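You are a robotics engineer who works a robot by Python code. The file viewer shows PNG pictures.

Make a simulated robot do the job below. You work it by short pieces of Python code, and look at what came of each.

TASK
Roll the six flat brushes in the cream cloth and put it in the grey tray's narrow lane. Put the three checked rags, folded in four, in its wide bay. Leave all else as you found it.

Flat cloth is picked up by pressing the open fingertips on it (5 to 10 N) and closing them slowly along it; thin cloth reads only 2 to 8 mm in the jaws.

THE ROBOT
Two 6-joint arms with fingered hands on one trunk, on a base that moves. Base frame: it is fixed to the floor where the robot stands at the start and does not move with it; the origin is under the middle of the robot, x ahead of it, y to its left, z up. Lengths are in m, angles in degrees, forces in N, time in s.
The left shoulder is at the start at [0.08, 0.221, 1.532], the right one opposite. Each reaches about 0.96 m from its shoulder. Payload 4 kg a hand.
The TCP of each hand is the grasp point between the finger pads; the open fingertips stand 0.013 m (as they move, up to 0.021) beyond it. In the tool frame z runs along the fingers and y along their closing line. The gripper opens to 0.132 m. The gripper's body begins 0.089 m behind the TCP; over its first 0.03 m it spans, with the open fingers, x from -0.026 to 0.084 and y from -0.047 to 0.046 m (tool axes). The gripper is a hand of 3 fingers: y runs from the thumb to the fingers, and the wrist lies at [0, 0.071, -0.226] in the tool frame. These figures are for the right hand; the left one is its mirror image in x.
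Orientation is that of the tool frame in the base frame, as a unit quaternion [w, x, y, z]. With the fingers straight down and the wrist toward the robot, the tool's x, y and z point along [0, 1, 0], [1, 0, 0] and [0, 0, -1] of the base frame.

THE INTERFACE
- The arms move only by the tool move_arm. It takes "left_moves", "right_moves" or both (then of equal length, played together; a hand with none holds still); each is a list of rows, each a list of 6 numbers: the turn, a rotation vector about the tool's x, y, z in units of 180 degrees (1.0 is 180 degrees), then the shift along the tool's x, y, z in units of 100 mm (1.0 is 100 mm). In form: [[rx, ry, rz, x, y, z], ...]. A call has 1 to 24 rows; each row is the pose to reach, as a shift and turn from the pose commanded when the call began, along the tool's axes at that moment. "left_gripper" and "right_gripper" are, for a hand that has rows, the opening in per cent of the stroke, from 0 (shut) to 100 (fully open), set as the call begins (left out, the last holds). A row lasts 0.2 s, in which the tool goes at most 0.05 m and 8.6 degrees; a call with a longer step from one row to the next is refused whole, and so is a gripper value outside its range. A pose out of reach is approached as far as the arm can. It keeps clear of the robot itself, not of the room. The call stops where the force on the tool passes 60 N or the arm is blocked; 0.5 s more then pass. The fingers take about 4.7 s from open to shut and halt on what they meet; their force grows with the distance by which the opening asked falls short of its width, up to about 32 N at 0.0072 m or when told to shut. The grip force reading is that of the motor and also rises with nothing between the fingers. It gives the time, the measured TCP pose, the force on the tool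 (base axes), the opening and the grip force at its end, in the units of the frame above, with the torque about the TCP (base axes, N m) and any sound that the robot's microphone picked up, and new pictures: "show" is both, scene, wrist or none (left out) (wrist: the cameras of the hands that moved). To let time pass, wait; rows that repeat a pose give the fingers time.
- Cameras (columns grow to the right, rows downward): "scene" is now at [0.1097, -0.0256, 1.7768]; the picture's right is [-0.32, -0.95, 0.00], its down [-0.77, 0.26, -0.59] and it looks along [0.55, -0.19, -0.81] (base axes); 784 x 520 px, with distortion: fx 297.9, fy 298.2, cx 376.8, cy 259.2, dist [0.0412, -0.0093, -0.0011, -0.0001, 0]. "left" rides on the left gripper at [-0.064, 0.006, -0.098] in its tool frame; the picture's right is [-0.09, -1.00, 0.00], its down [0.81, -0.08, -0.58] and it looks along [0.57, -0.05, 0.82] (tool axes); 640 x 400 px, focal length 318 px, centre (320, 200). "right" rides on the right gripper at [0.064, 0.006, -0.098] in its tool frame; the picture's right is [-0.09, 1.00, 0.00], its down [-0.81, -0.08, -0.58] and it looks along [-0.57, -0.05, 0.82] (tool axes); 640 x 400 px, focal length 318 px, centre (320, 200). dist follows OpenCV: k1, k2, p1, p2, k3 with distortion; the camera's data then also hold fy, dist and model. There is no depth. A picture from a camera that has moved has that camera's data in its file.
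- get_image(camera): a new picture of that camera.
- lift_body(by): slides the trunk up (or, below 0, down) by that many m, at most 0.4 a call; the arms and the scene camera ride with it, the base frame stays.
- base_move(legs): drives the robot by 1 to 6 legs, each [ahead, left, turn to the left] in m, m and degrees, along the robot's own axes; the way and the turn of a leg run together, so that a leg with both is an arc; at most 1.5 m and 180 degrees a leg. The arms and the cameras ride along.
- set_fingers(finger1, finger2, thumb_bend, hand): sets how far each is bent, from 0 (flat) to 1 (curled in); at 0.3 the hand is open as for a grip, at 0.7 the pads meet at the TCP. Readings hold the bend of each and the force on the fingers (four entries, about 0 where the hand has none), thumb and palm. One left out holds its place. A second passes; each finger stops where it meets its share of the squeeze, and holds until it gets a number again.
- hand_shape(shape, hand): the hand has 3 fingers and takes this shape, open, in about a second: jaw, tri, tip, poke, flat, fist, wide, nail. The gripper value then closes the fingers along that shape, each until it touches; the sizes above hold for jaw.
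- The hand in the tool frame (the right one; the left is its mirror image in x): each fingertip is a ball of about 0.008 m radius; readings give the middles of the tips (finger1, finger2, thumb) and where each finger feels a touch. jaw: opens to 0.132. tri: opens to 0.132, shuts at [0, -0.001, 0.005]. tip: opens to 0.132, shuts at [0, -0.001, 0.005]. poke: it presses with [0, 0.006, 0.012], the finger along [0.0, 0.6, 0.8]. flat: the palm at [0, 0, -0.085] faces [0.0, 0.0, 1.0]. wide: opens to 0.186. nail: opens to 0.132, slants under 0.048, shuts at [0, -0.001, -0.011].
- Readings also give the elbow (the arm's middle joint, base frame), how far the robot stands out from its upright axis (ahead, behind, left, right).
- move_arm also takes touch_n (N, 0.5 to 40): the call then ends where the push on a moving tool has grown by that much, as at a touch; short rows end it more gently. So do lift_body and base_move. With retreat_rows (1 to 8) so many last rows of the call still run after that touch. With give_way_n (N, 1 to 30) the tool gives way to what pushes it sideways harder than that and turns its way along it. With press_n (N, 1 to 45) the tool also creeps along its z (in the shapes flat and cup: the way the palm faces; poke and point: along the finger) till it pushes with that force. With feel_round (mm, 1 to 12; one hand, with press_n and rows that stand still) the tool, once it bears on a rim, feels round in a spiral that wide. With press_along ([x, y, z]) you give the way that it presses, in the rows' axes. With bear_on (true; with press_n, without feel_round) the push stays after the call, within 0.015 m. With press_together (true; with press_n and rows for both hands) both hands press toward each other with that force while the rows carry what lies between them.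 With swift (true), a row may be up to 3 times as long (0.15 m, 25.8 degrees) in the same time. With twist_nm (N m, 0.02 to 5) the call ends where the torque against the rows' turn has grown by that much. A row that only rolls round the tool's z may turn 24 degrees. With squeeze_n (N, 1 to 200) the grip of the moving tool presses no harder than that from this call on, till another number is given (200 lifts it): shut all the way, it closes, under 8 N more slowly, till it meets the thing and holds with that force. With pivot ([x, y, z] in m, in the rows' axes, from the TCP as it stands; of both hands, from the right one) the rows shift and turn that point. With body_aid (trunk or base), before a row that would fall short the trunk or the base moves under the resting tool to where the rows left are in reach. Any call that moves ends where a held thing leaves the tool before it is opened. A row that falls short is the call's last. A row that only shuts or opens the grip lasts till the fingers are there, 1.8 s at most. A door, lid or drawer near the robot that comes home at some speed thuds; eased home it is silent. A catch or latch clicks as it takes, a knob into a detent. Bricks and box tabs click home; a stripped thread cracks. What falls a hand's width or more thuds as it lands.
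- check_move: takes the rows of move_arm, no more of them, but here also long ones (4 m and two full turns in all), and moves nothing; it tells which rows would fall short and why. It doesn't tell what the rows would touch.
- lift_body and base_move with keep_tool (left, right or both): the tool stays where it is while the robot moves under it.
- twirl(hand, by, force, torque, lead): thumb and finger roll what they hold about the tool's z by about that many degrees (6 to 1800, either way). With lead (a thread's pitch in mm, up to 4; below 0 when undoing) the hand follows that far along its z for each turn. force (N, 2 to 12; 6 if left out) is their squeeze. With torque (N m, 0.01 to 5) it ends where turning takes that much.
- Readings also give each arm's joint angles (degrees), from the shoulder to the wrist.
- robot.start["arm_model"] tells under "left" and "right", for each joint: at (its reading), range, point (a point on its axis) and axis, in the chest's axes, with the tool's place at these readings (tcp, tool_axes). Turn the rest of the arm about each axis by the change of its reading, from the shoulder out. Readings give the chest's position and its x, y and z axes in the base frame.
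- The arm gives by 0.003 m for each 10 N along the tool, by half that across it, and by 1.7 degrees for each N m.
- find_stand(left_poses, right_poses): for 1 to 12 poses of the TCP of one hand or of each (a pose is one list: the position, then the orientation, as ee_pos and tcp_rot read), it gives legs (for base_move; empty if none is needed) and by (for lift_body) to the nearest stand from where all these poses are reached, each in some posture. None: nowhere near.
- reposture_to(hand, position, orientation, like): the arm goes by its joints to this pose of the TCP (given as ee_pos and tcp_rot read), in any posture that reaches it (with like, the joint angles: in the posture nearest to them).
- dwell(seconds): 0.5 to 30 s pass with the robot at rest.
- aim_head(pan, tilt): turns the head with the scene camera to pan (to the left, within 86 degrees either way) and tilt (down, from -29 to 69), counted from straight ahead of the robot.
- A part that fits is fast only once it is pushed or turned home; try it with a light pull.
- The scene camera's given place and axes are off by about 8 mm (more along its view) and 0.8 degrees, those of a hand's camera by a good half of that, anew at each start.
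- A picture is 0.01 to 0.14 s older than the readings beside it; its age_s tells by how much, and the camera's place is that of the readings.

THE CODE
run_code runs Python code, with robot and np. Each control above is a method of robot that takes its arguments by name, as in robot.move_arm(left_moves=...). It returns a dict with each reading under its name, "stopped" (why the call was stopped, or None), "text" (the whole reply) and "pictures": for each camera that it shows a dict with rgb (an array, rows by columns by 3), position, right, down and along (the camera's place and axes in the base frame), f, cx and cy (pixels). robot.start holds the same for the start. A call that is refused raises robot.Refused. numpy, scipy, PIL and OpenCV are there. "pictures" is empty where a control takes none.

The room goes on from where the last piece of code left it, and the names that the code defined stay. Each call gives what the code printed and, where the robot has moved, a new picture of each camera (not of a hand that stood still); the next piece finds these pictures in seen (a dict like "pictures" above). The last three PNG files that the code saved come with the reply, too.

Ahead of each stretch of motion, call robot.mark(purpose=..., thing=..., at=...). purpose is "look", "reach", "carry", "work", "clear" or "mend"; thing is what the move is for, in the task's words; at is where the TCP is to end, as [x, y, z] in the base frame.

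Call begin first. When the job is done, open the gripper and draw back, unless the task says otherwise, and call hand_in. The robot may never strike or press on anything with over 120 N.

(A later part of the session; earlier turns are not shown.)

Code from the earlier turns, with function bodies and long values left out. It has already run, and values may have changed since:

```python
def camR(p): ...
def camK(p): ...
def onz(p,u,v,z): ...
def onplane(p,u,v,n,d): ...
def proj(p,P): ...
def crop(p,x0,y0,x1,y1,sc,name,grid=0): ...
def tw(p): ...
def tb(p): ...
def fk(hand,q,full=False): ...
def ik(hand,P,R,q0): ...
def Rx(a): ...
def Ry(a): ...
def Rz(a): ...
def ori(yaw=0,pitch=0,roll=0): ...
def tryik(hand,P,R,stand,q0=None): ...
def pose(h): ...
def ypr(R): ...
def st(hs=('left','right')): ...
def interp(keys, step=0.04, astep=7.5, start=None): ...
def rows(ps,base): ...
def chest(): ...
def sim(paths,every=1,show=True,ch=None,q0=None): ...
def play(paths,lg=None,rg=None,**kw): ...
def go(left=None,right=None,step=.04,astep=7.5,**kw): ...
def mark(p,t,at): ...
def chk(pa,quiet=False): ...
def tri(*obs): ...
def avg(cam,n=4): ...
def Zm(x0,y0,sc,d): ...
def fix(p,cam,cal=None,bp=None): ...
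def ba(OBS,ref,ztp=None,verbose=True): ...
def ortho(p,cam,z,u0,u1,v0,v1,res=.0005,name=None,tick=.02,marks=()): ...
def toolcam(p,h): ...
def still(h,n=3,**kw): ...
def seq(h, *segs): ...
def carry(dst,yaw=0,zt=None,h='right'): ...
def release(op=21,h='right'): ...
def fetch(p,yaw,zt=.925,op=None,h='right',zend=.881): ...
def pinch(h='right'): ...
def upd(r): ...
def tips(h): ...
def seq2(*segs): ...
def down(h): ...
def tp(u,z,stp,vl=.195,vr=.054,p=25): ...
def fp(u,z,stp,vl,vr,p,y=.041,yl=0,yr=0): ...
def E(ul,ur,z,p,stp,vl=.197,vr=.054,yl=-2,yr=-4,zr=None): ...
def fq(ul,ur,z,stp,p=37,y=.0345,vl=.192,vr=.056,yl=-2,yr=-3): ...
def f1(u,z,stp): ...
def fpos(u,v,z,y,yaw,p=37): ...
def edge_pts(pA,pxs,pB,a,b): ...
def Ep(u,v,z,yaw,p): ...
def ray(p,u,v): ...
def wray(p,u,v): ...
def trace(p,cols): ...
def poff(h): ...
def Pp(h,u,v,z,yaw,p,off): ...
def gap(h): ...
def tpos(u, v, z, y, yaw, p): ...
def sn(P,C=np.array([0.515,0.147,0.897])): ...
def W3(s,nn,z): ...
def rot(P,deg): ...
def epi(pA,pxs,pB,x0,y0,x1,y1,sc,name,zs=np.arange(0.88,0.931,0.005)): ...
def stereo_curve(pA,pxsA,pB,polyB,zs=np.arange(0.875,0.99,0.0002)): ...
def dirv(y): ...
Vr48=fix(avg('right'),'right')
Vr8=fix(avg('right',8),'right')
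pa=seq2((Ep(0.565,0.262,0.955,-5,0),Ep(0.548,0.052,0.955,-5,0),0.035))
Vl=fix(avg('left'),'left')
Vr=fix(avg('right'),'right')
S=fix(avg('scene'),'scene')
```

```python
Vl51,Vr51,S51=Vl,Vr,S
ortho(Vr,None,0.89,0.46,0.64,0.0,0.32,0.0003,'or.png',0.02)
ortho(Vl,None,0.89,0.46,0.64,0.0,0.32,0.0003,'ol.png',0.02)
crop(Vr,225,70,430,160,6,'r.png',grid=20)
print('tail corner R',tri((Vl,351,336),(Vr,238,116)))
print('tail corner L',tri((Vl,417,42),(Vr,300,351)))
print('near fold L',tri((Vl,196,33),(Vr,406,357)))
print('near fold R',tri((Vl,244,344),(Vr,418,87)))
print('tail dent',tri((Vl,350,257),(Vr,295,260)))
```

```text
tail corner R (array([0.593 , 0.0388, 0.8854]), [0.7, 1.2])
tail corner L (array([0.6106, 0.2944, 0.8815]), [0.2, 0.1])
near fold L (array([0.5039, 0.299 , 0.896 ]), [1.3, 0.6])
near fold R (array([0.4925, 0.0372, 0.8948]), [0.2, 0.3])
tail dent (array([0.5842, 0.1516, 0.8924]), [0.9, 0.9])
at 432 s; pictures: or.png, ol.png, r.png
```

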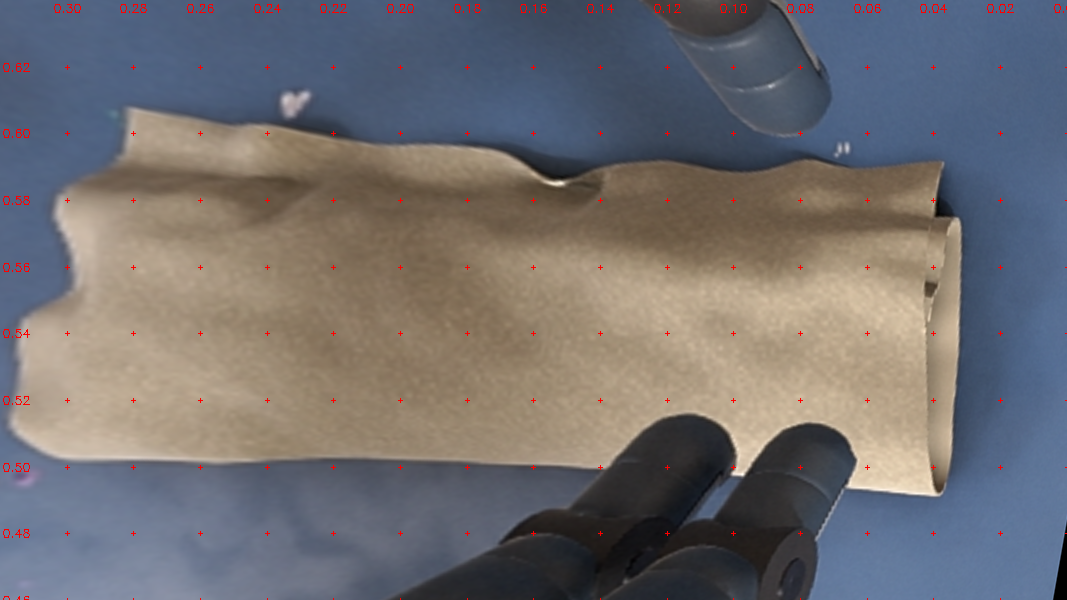

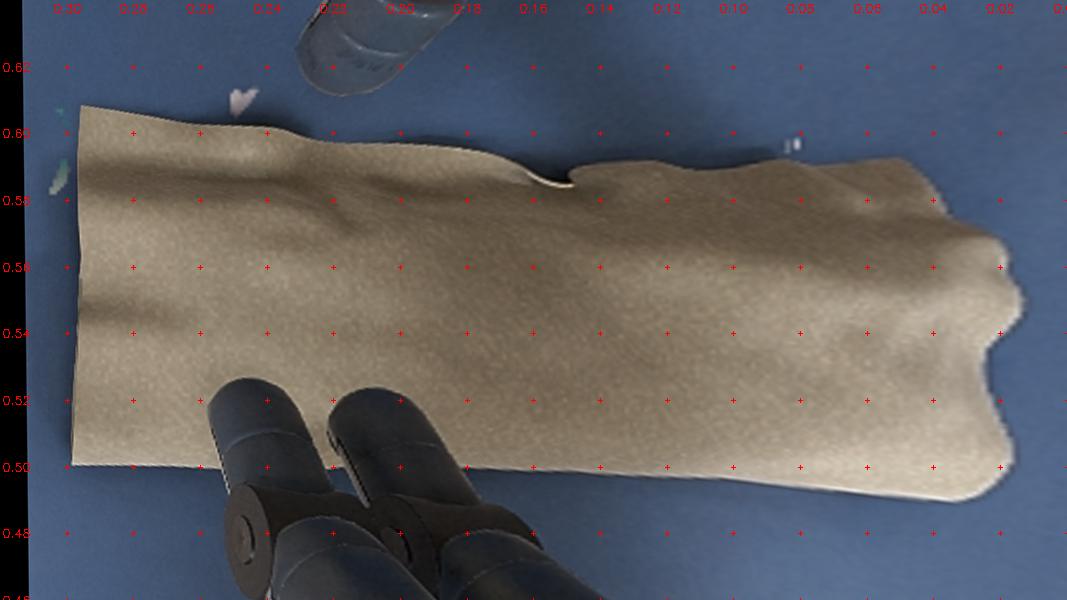

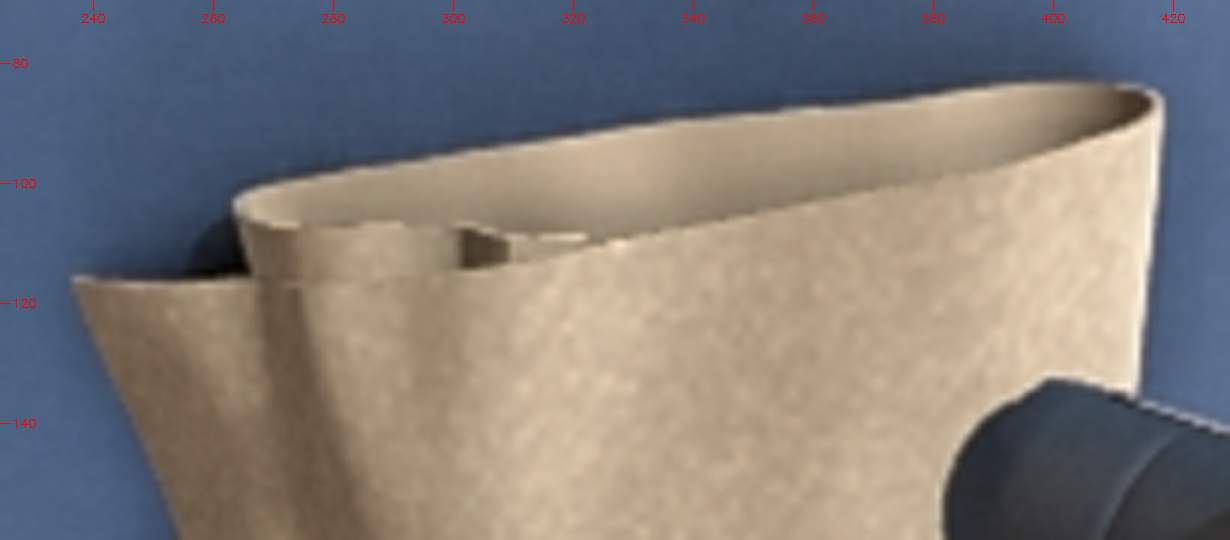

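```python
mark('mend','cream cloth',(0.582,0.281,0.898))
pa=seq2((Ep(0.581,0.279,0.925,0,-1),Ep(0.569,0.053,0.925,-3,-1),0.025),(Ep(0.582,0.281,0.905,0,-2),Ep(0.570,0.053,0.905,-3,-2),0.012),(Ep(0.582,0.281,0.8935,0,-2),Ep(0.570,0.053,0.8935,-3,-2),0.005))
chk(pa)
r=play(pa,lg=17,rg=17)
st(); print(tips('left'),tips('right'))
Vl=fix(avg('left'),'left'); Vr=fix(avg('right'),'right')
crop(Vl,100,0,540,330,2.8,'l.png'); crop(Vr,100,0,540,330,2.8,'r.png')
```

```text
every row is in reach
left fingertips at the last pose, as now bent (base frame): [[0.614, 0.091, 0.895], [0.606, 0.068, 0.895], [0.675, 0.056, 0.894]]
right fingertips at the last pose, as now bent (base frame): [[0.519, -0.14, 0.895], [0.528, -0.118, 0.894], [0.588, -0.156, 0.893]]
t 435.1 stopped None
left [0.5811 0.2804 0.8986] ypr [-0.2 -2.2 -0.3] F [-0.4  0.8  0.7] open 0.0214 grip 0.1 [0.0, 0.1, 0.0, 0.0, 0.0, 0.1] q [-17.6, 7.3, 0.0, 99.6, -10.9, -70.4, -162.5]
right [0.5709 0.0531 0.8995] ypr [-3.  -2.1 -0.1] F [ 0.4 -0.9  3.4] open 0.0221 grip 0.0 [0.0, 0.2, 0.0, 0.0, 0.0, 0.0] q [-12.8, 4.2, 0.0, 103.4, -10.5, -71.1, -164.0]
[[0.562  0.2926 0.8942]
 [0.5626 0.2688 0.8924]
 [0.6005 0.2804 0.894 ]] [[0.551  0.0419 0.8948]
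 [0.5519 0.0659 0.8953]
 [0.5908 0.0521 0.8946]]
at 435 s; pictures: scene, right, left, l.png, r.png
```

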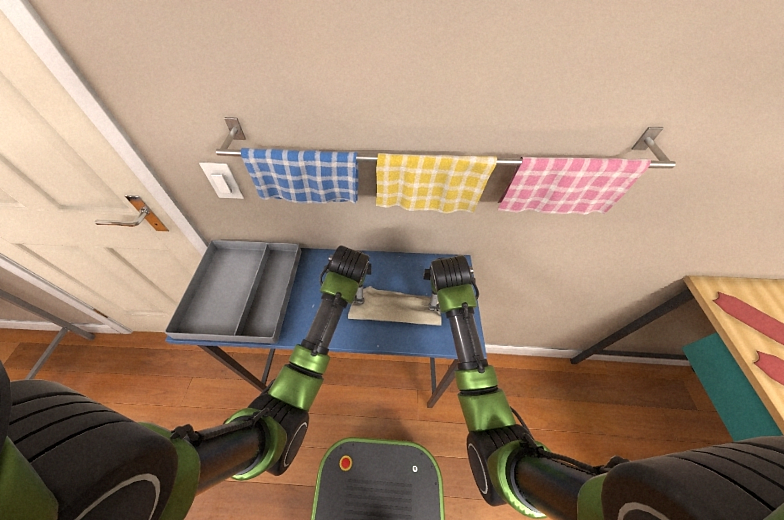

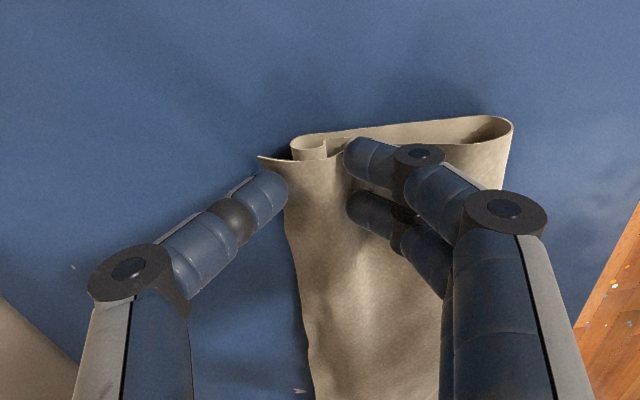

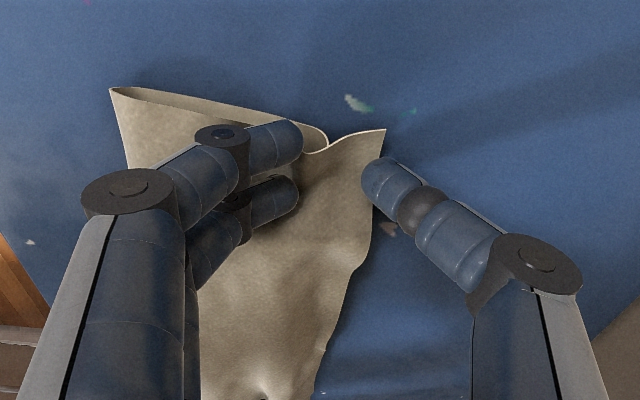

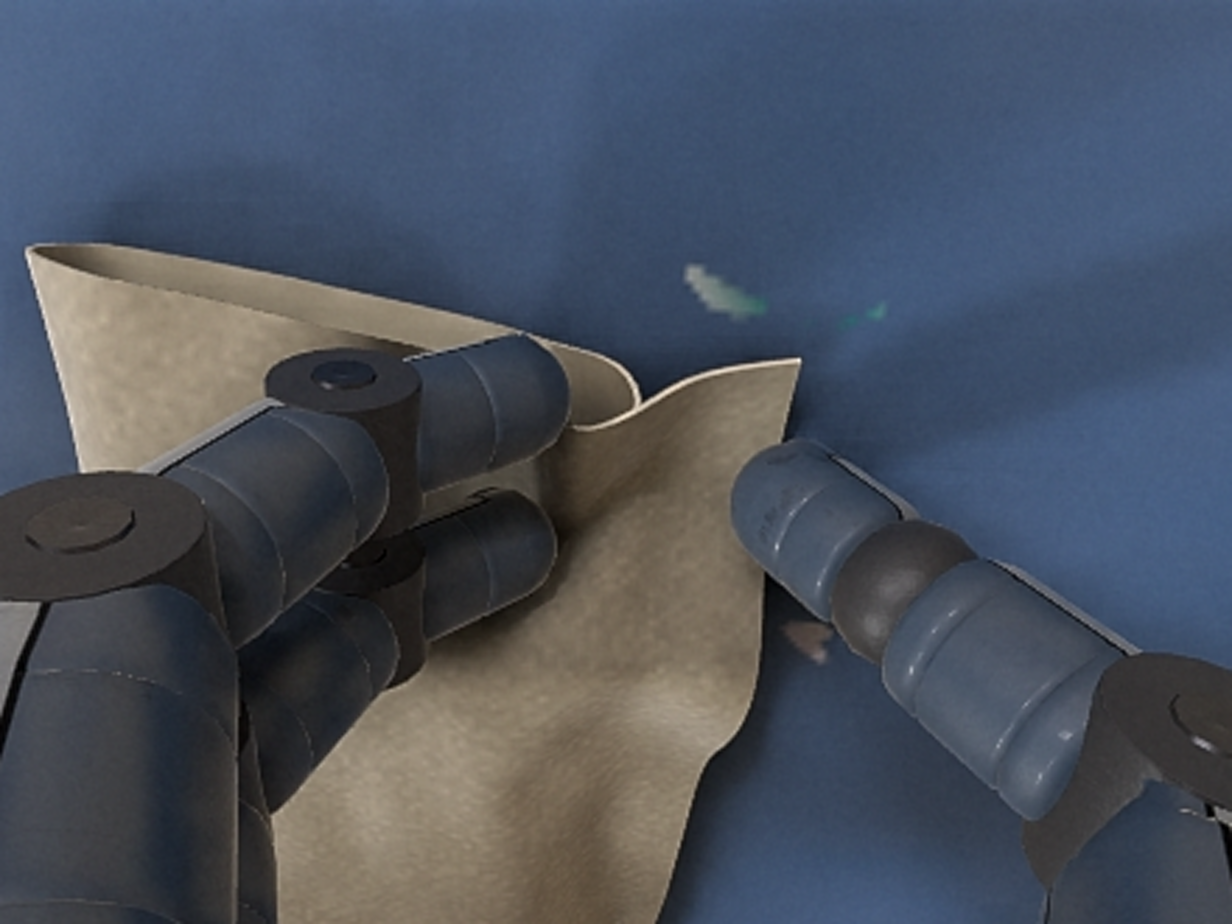

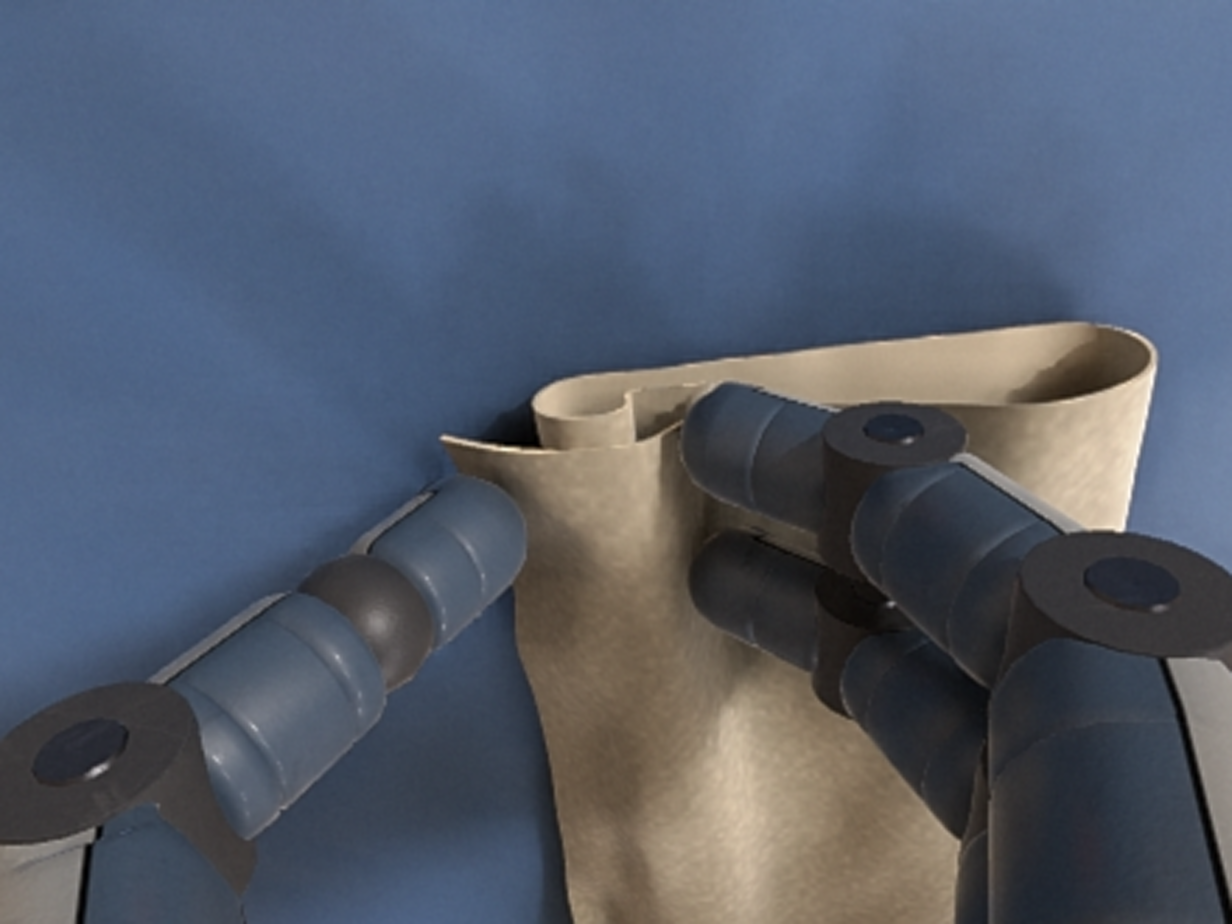

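```python
pa=seq2((Ep(0.5815,0.2805,0.8925,0,-5),Ep(0.571,0.053,0.8935,-3,-6),0.002))
r=play(pa,press_n=4)
st(); print(tips('left'),tips('right'))
r=upd(robot.move_arm(left_moves=[[0]*6]*3,right_moves=[[0]*6]*3,left_gripper=0,right_gripper=0,squeeze_n=200,press_n=3))
st(); print(tips('left'),tips('right'),gap('left'),gap('right'))
Vl=fix(avg('left'),'left'); Vr=fix(avg('right'),'right')
crop(Vl,100,0,540,330,2.8,'l.png'); crop(Vr,100,0,540,330,2.8,'r.png')
```

```text
t 438.7 stopped None
left [0.5826 0.2803 0.8966] ypr [ 0.3 -4.7  0.1] F [-0.7  0.1  1.5] open 0.023 grip 0.1 [0.0, 0.0, 0.1, 0.0, 1.1, 0.0] q [-17.4, 9.1, 0.0, 97.4, -10.6, -72.6, -162.5]
right [0.5712 0.0531 0.898 ] ypr [-3.  -5.9  0.4] F [1.4 0.1 3.3] open 0.0221 grip 0.0 [0.0, 0.4, 0.1, 0.0, 0.1, 0.0] q [-12.1, 6.5, 0.0, 101.1, -8.9, -74.5, -164.9]
[[0.5632 0.2923 0.8931]
 [0.5627 0.2684 0.8939]
 [0.6018 0.2805 0.8911]] [[0.5511 0.0419 0.8945]
 [0.552  0.0659 0.8951]
 [0.5908 0.0521 0.8918]]
t 441.4 stopped None
left [0.5822 0.2795 0.8952] ypr [ 0.3 -4.7  0.1] F [-0.  -0.5  2.4] open 0.0 grip 31.5 [0.0, 0.0, 0.1, 0.0, 0.0, 0.0] q [-17.5, 9.0, 0.0, 97.2, -10.6, -72.4, -162.3]
right [0.5709 0.0532 0.8969] ypr [-3.  -5.9  0.2] F [0.9 0.3 3.4] open 0.0006 grip 27.5 [0.1, 0.0, 0.1, 0.0, 0.0, 0.0] q [-12.2, 6.4, 0.0, 101.0, -9.0, -74.3, -164.9]
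[[0.578  0.2924 0.8897]
 [0.5792 0.268  0.8912]
 [0.5849 0.2801 0.8914]] [[0.5655 0.0417 0.8927]
 [0.5652 0.0652 0.8955]
 [0.5755 0.0523 0.8953]] 0.0064 0.0103
at 441 s; pictures: scene, right, left, l.png, r.png
```

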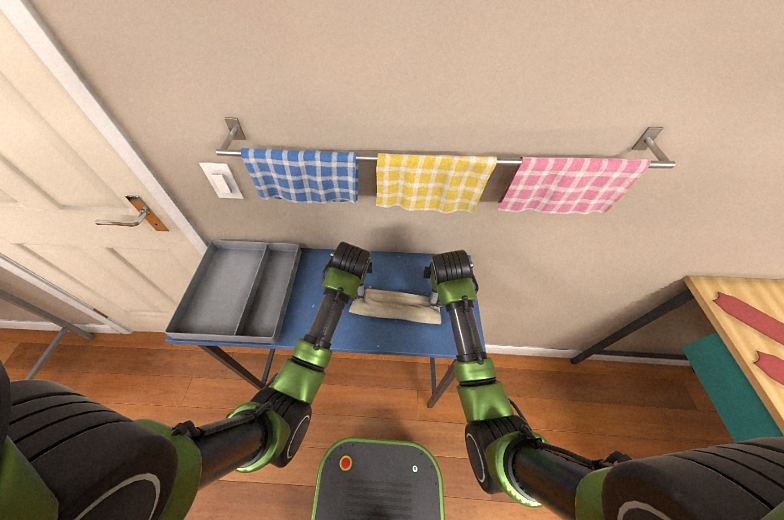

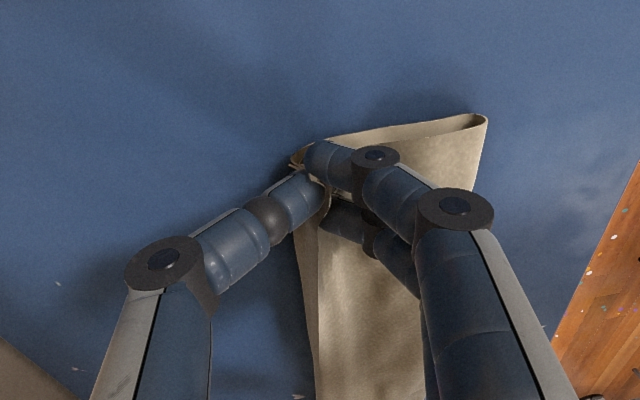

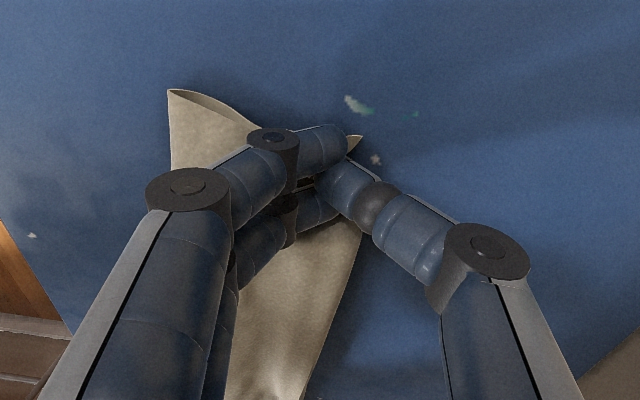

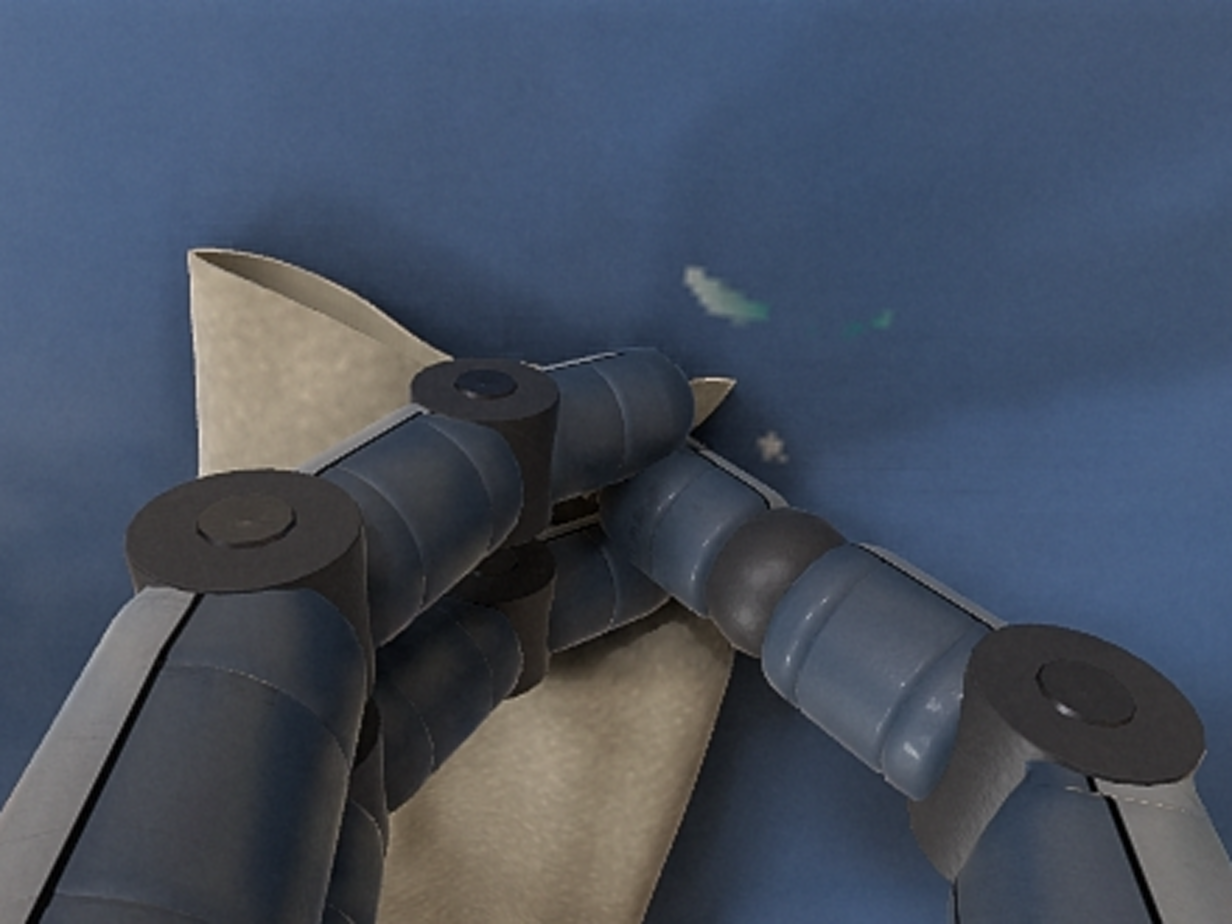

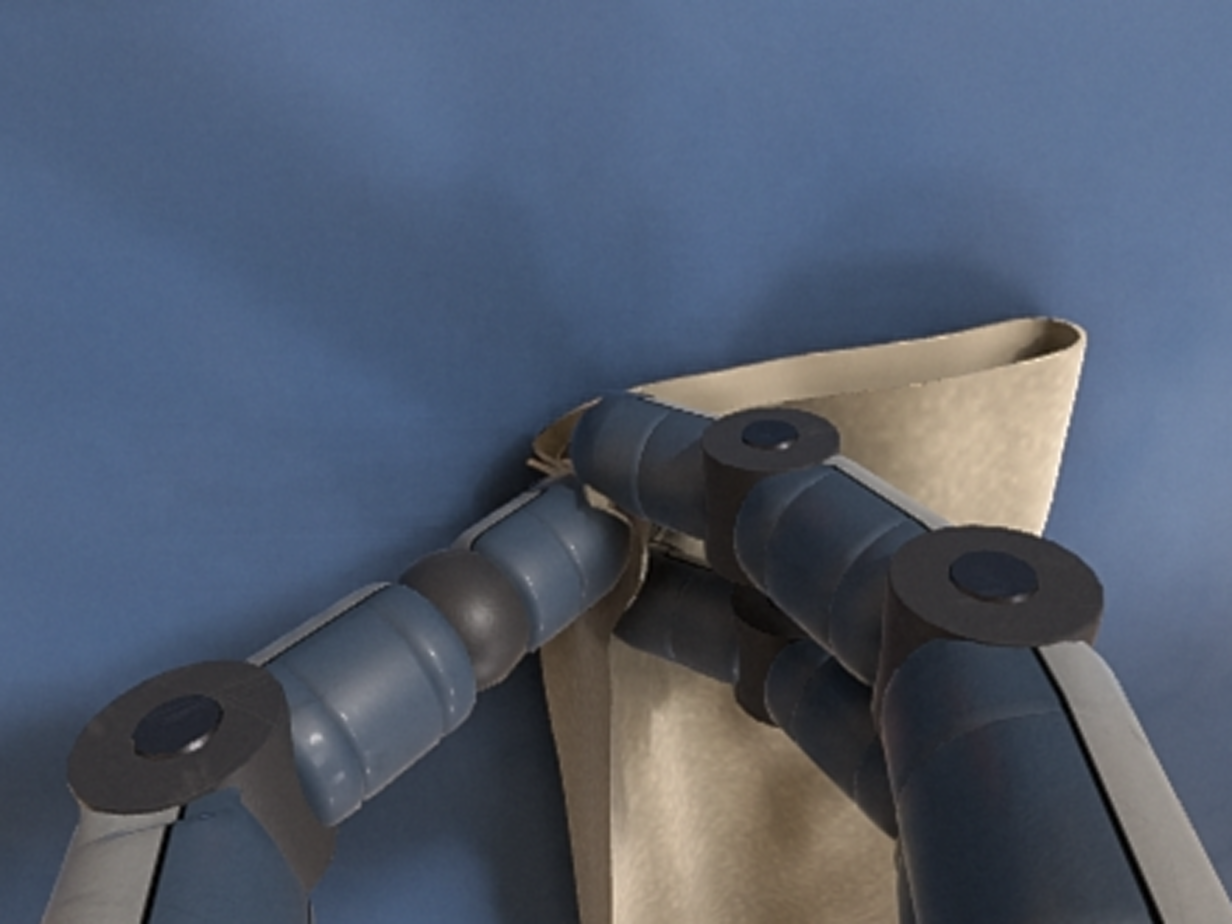

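```python
offL=poff('left')[0]; offR=poff('right')[0]
mark('work','cream cloth',(0.58,0.28,0.915))
pa=seq2((Pp('left',0.580,0.2805,0.909,0,-3,offL),Pp('right',0.569,0.053,0.911,-3,-4,offR),0.005))
r=play(pa)
st(); print(gap('left'),gap('right'))
Vl=fix(avg('left'),'left'); Vr=fix(avg('right'),'right'); S=fix(avg('scene'),'scene')
crop(Vl,100,30,500,400,2.8,'l.png'); crop(Vr,140,60,540,400,2.8,'r.png'); ortho(S,None,0.895,0.44,0.68,0.0,0.32,0.0003,'os.png',0.02)
```

```text
t 442.9 stopped None
left [0.5798 0.2797 0.9122] ypr [-0.2 -3.3  0.1] F [ 0.3 -0.2 -0.9] open 0.0 grip 31.9 [0.1, 0.0, 0.0, 0.0, 0.0, 0.0] q [-17.7, 8.2, 0.0, 100.9, -10.8, -73.9, -163.0]
right [0.5699 0.053  0.9121] ypr [-3.  -4.1 -0.1] F [ 0.4  0.1 -0.8] open 0.0006 grip 19.9 [0.0, 0.0, 0.1, 0.0, 0.1, 0.0] q [-12.6, 5.6, 0.0, 104.3, -9.7, -75.2, -164.8]
0.0036 0.0103
at 443 s; pictures: scene, right, left, l.png, r.png, os.png
```

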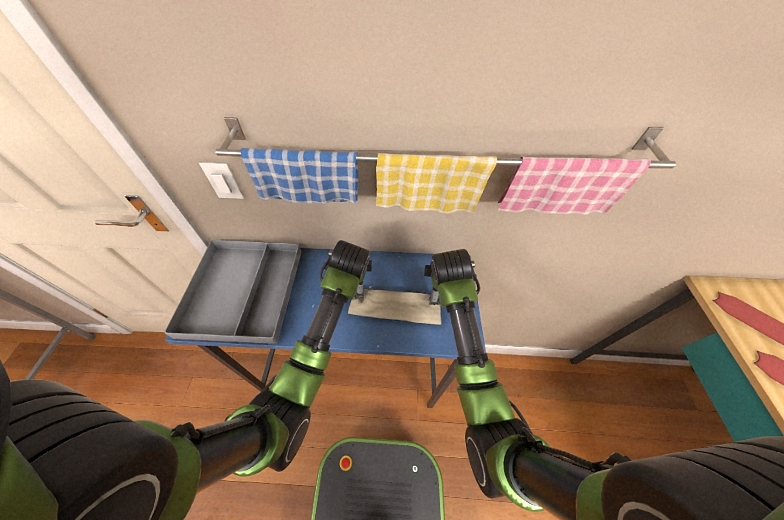

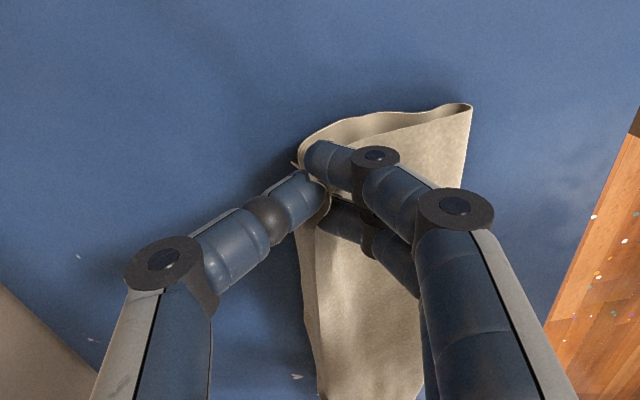

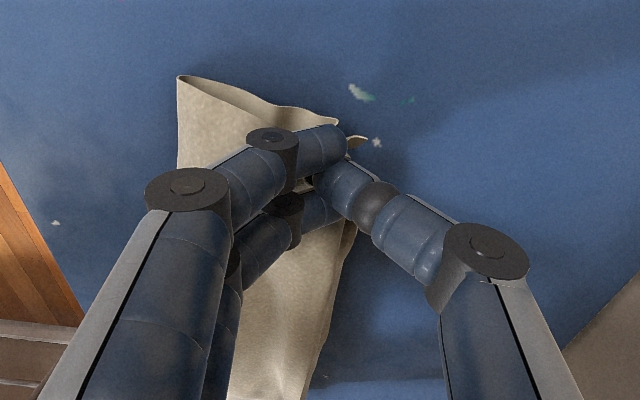

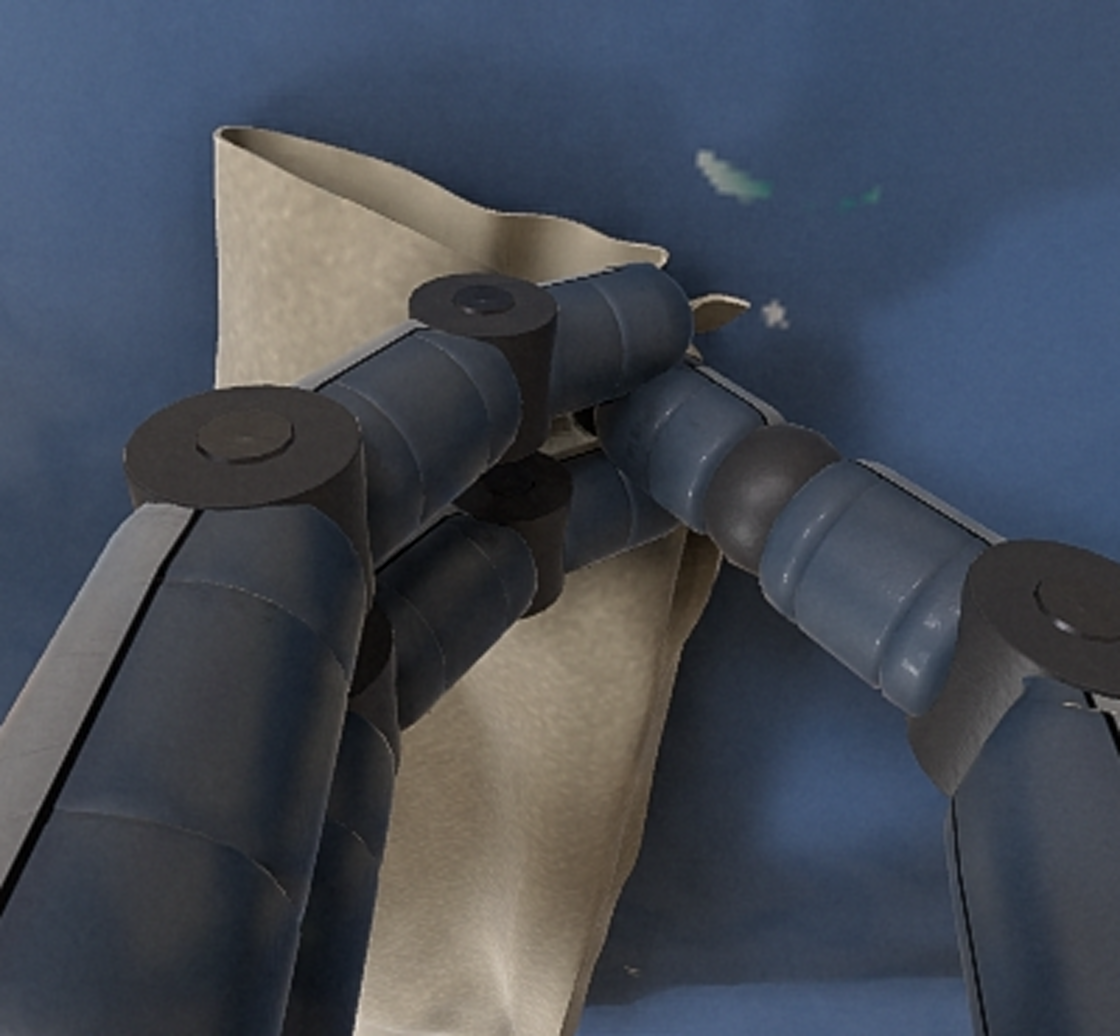

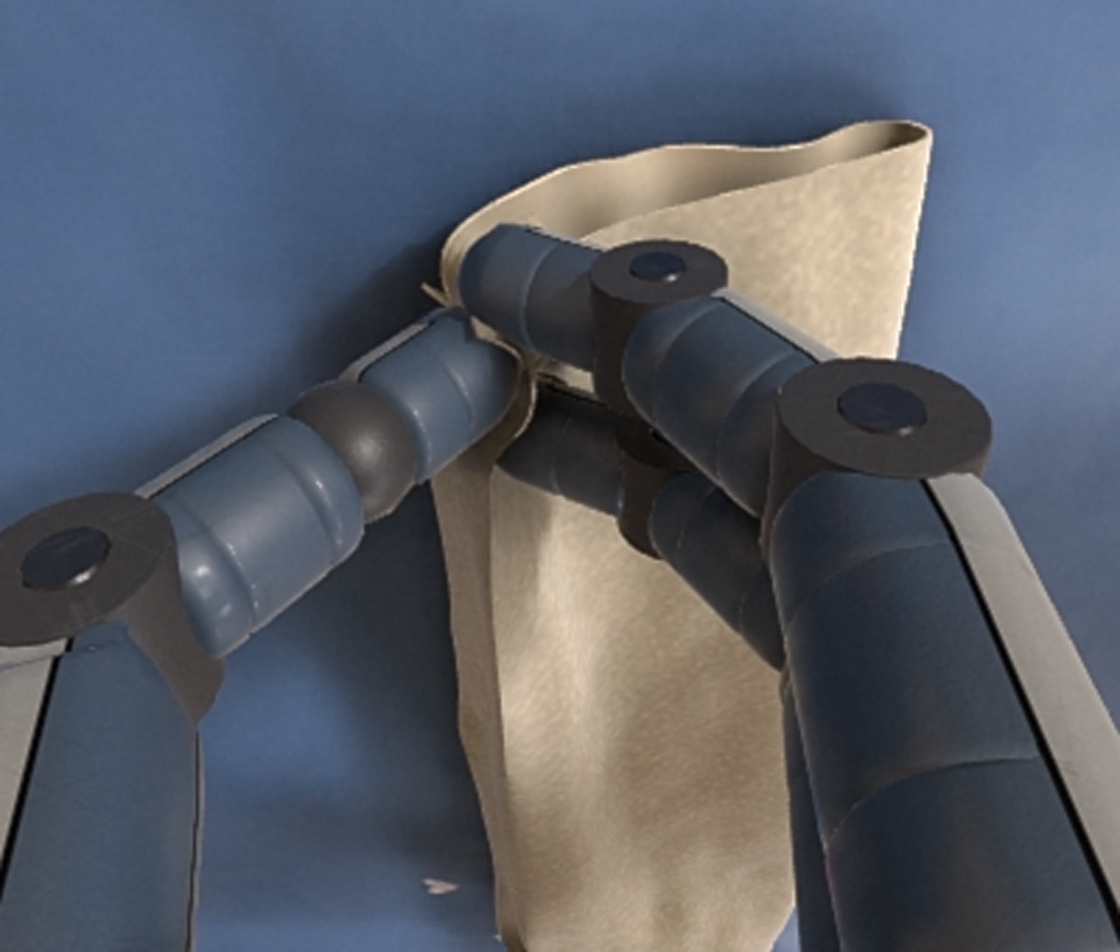

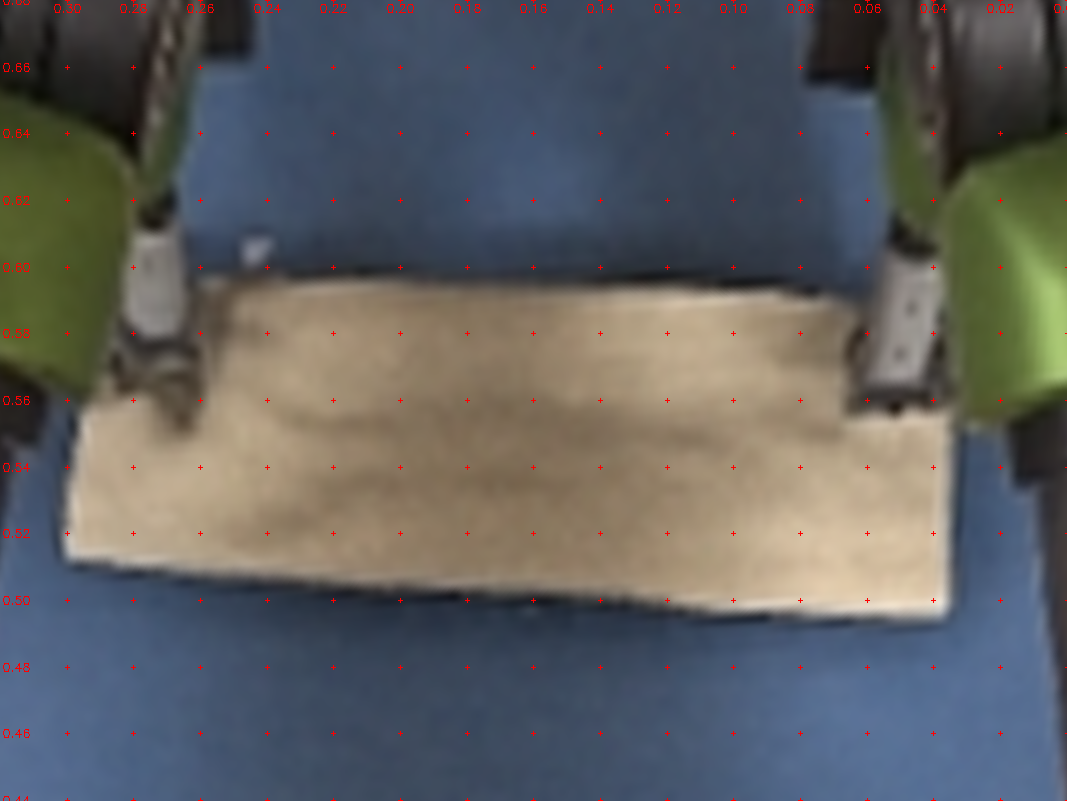

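```python
mark('work','cream cloth',(0.56,0.281,0.937))
pa=seq2((Pp('left',0.576,0.281,0.922,0,0,offL),Pp('right',0.564,0.053,0.923,-3,0,offR),0.006),(Pp('left',0.562,0.281,0.933,0,5,offL),Pp('right',0.550,0.054,0.934,-3,5,offR),0.006))
r=play(pa)
st(); print(gap('left'),gap('right'))
Vl=fix(avg('left'),'left'); Vr=fix(avg('right'),'right'); S=fix(avg('scene'),'scene')
crop(Vl,100,30,500,400,2.8,'l.png'); crop(Vr,140,60,540,400,2.8,'r.png'); ortho(S,None,0.895,0.44,0.68,0.0,0.32,0.0003,'os.png',0.02)
```

```text
t 444.9 stopped None
left [0.562  0.2807 0.9369] ypr [-0.   5.3 -0.1] F [ 0.2 -0.3 -0.8] open 0.0 grip 32.5 [0.0, 0.0, 0.0, 0.1, 0.0, 0.0] q [-19.8, 1.6, 0.0, 111.3, -14.7, -69.8, -160.7]
right [0.5495 0.0548 0.9368] ypr [-3.   4.9 -0.1] F [-1.2  0.2 -0.7] open 0.0006 grip 32.2 [0.1, 0.1, 0.0, 0.1, 0.0, 0.0] q [-14.8, -1.7, 0.0, 115.0, -13.3, -70.2, -162.4]
0.0036 0.0097
at 446 s; pictures: scene, right, left, l.png, r.png, os.png
```

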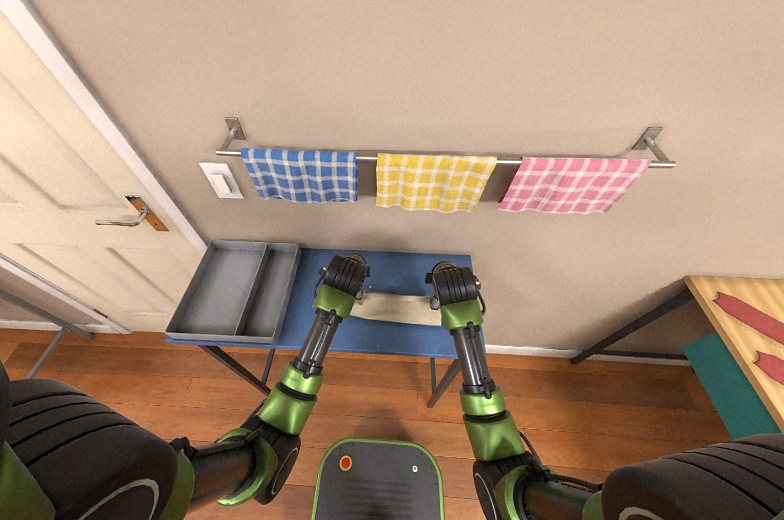

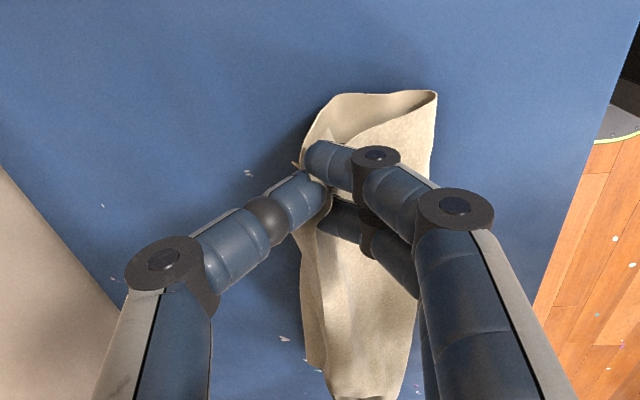

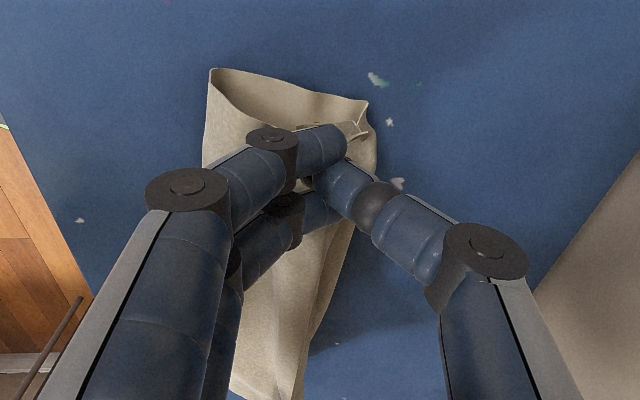

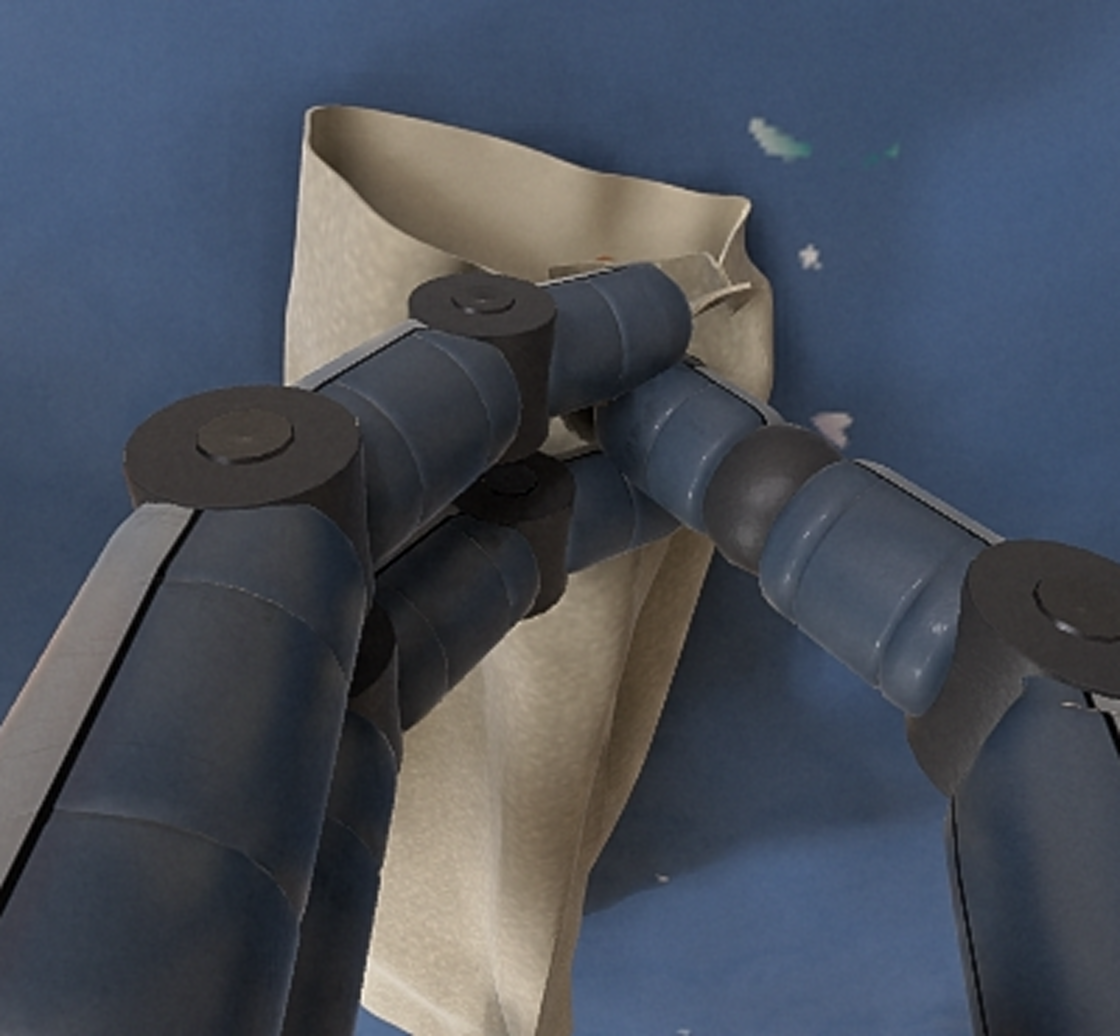

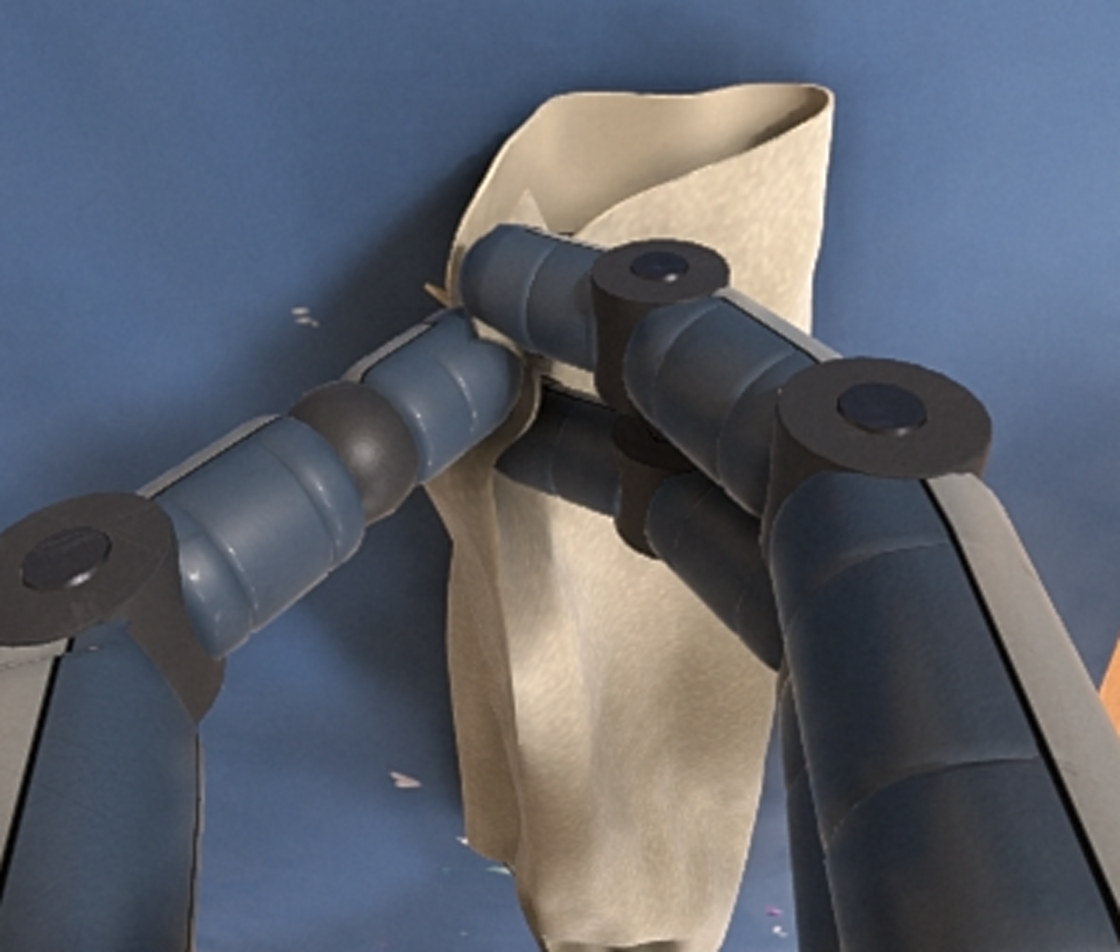

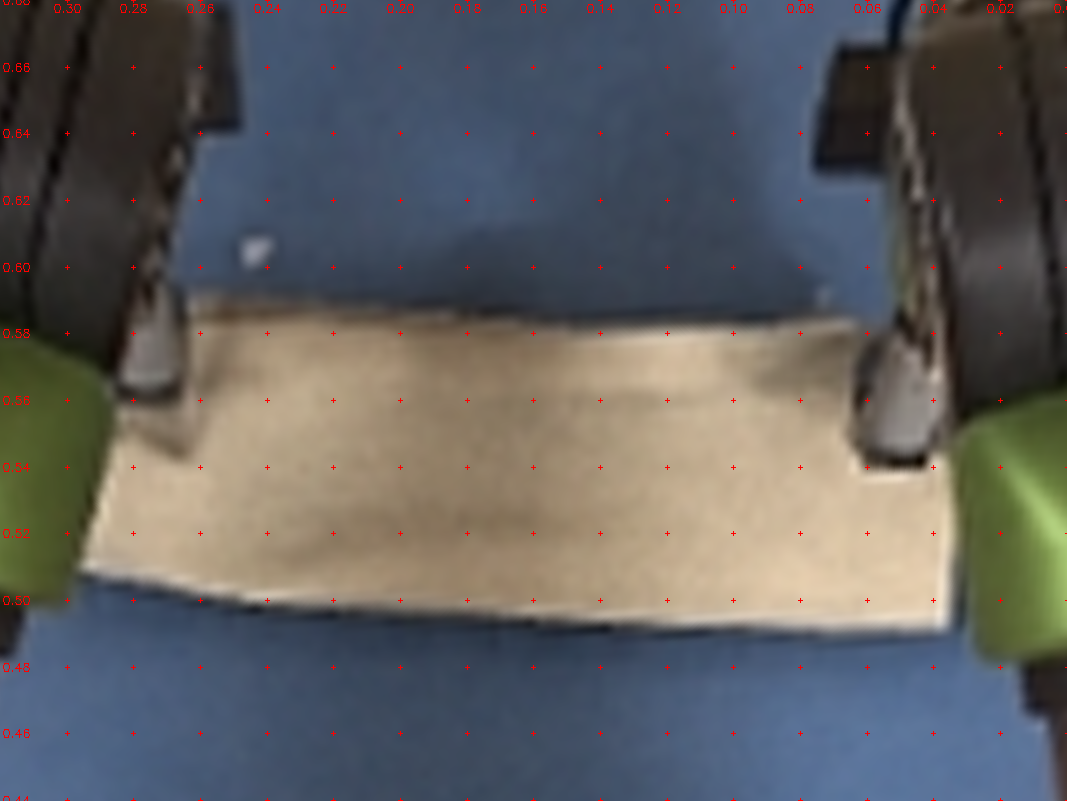

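```python
mark('mend','cream cloth',(0.59,0.281,0.905))
pa=seq('left',(*Pp('left',0.582,0.281,0.920,0,2,offL),0.010),(*Pp('left',0.596,0.281,0.904,0,0,offL),0.008))
r=play(pa)
pa=seq('left',(*Ep(0.600,0.281,0.912,0,0),0.005),(*Ep(0.580,0.279,0.918,0,1),0.012))
r=play(pa,lg=27)
st(); print(tips('left'),gap('right'))
Vl=fix(avg('left'),'left'); Vr=fix(avg('right'),'right')
crop(Vl,100,30,500,400,2.8,'l.png'); ortho(Vl,None,0.89,0.48,0.64,0.16,0.32,0.0002,'ol.png',0.02)
```

```text
t 448.6 stopped None
left [0.5793 0.279  0.9228] ypr [0.  1.1 0.1] F [-0.4 -0.9 -0.6] open 0.0365 grip 0.0 [0.0, 0.1, 0.1, 0.1, 0.0, 0.1] q [-18.5, 6.1, 0.0, 104.5, -12.7, -71.5, -161.9]
right [0.549  0.0546 0.937 ] ypr [-3.   4.9 -0.1] F [-1.3  0.1 -0.5] open 0.0006 grip 31.9 [0.0, 0.0, 0.1, 0.0, 0.1, 0.0] q [-14.8, -1.8, 0.0, 115.1, -13.2, -70.2, -162.4]
[[0.5532 0.2912 0.9171]
 [0.5532 0.2667 0.9171]
 [0.6065 0.2784 0.9188]] 0.0097
at 449 s; pictures: scene, left, l.png, ol.png
```

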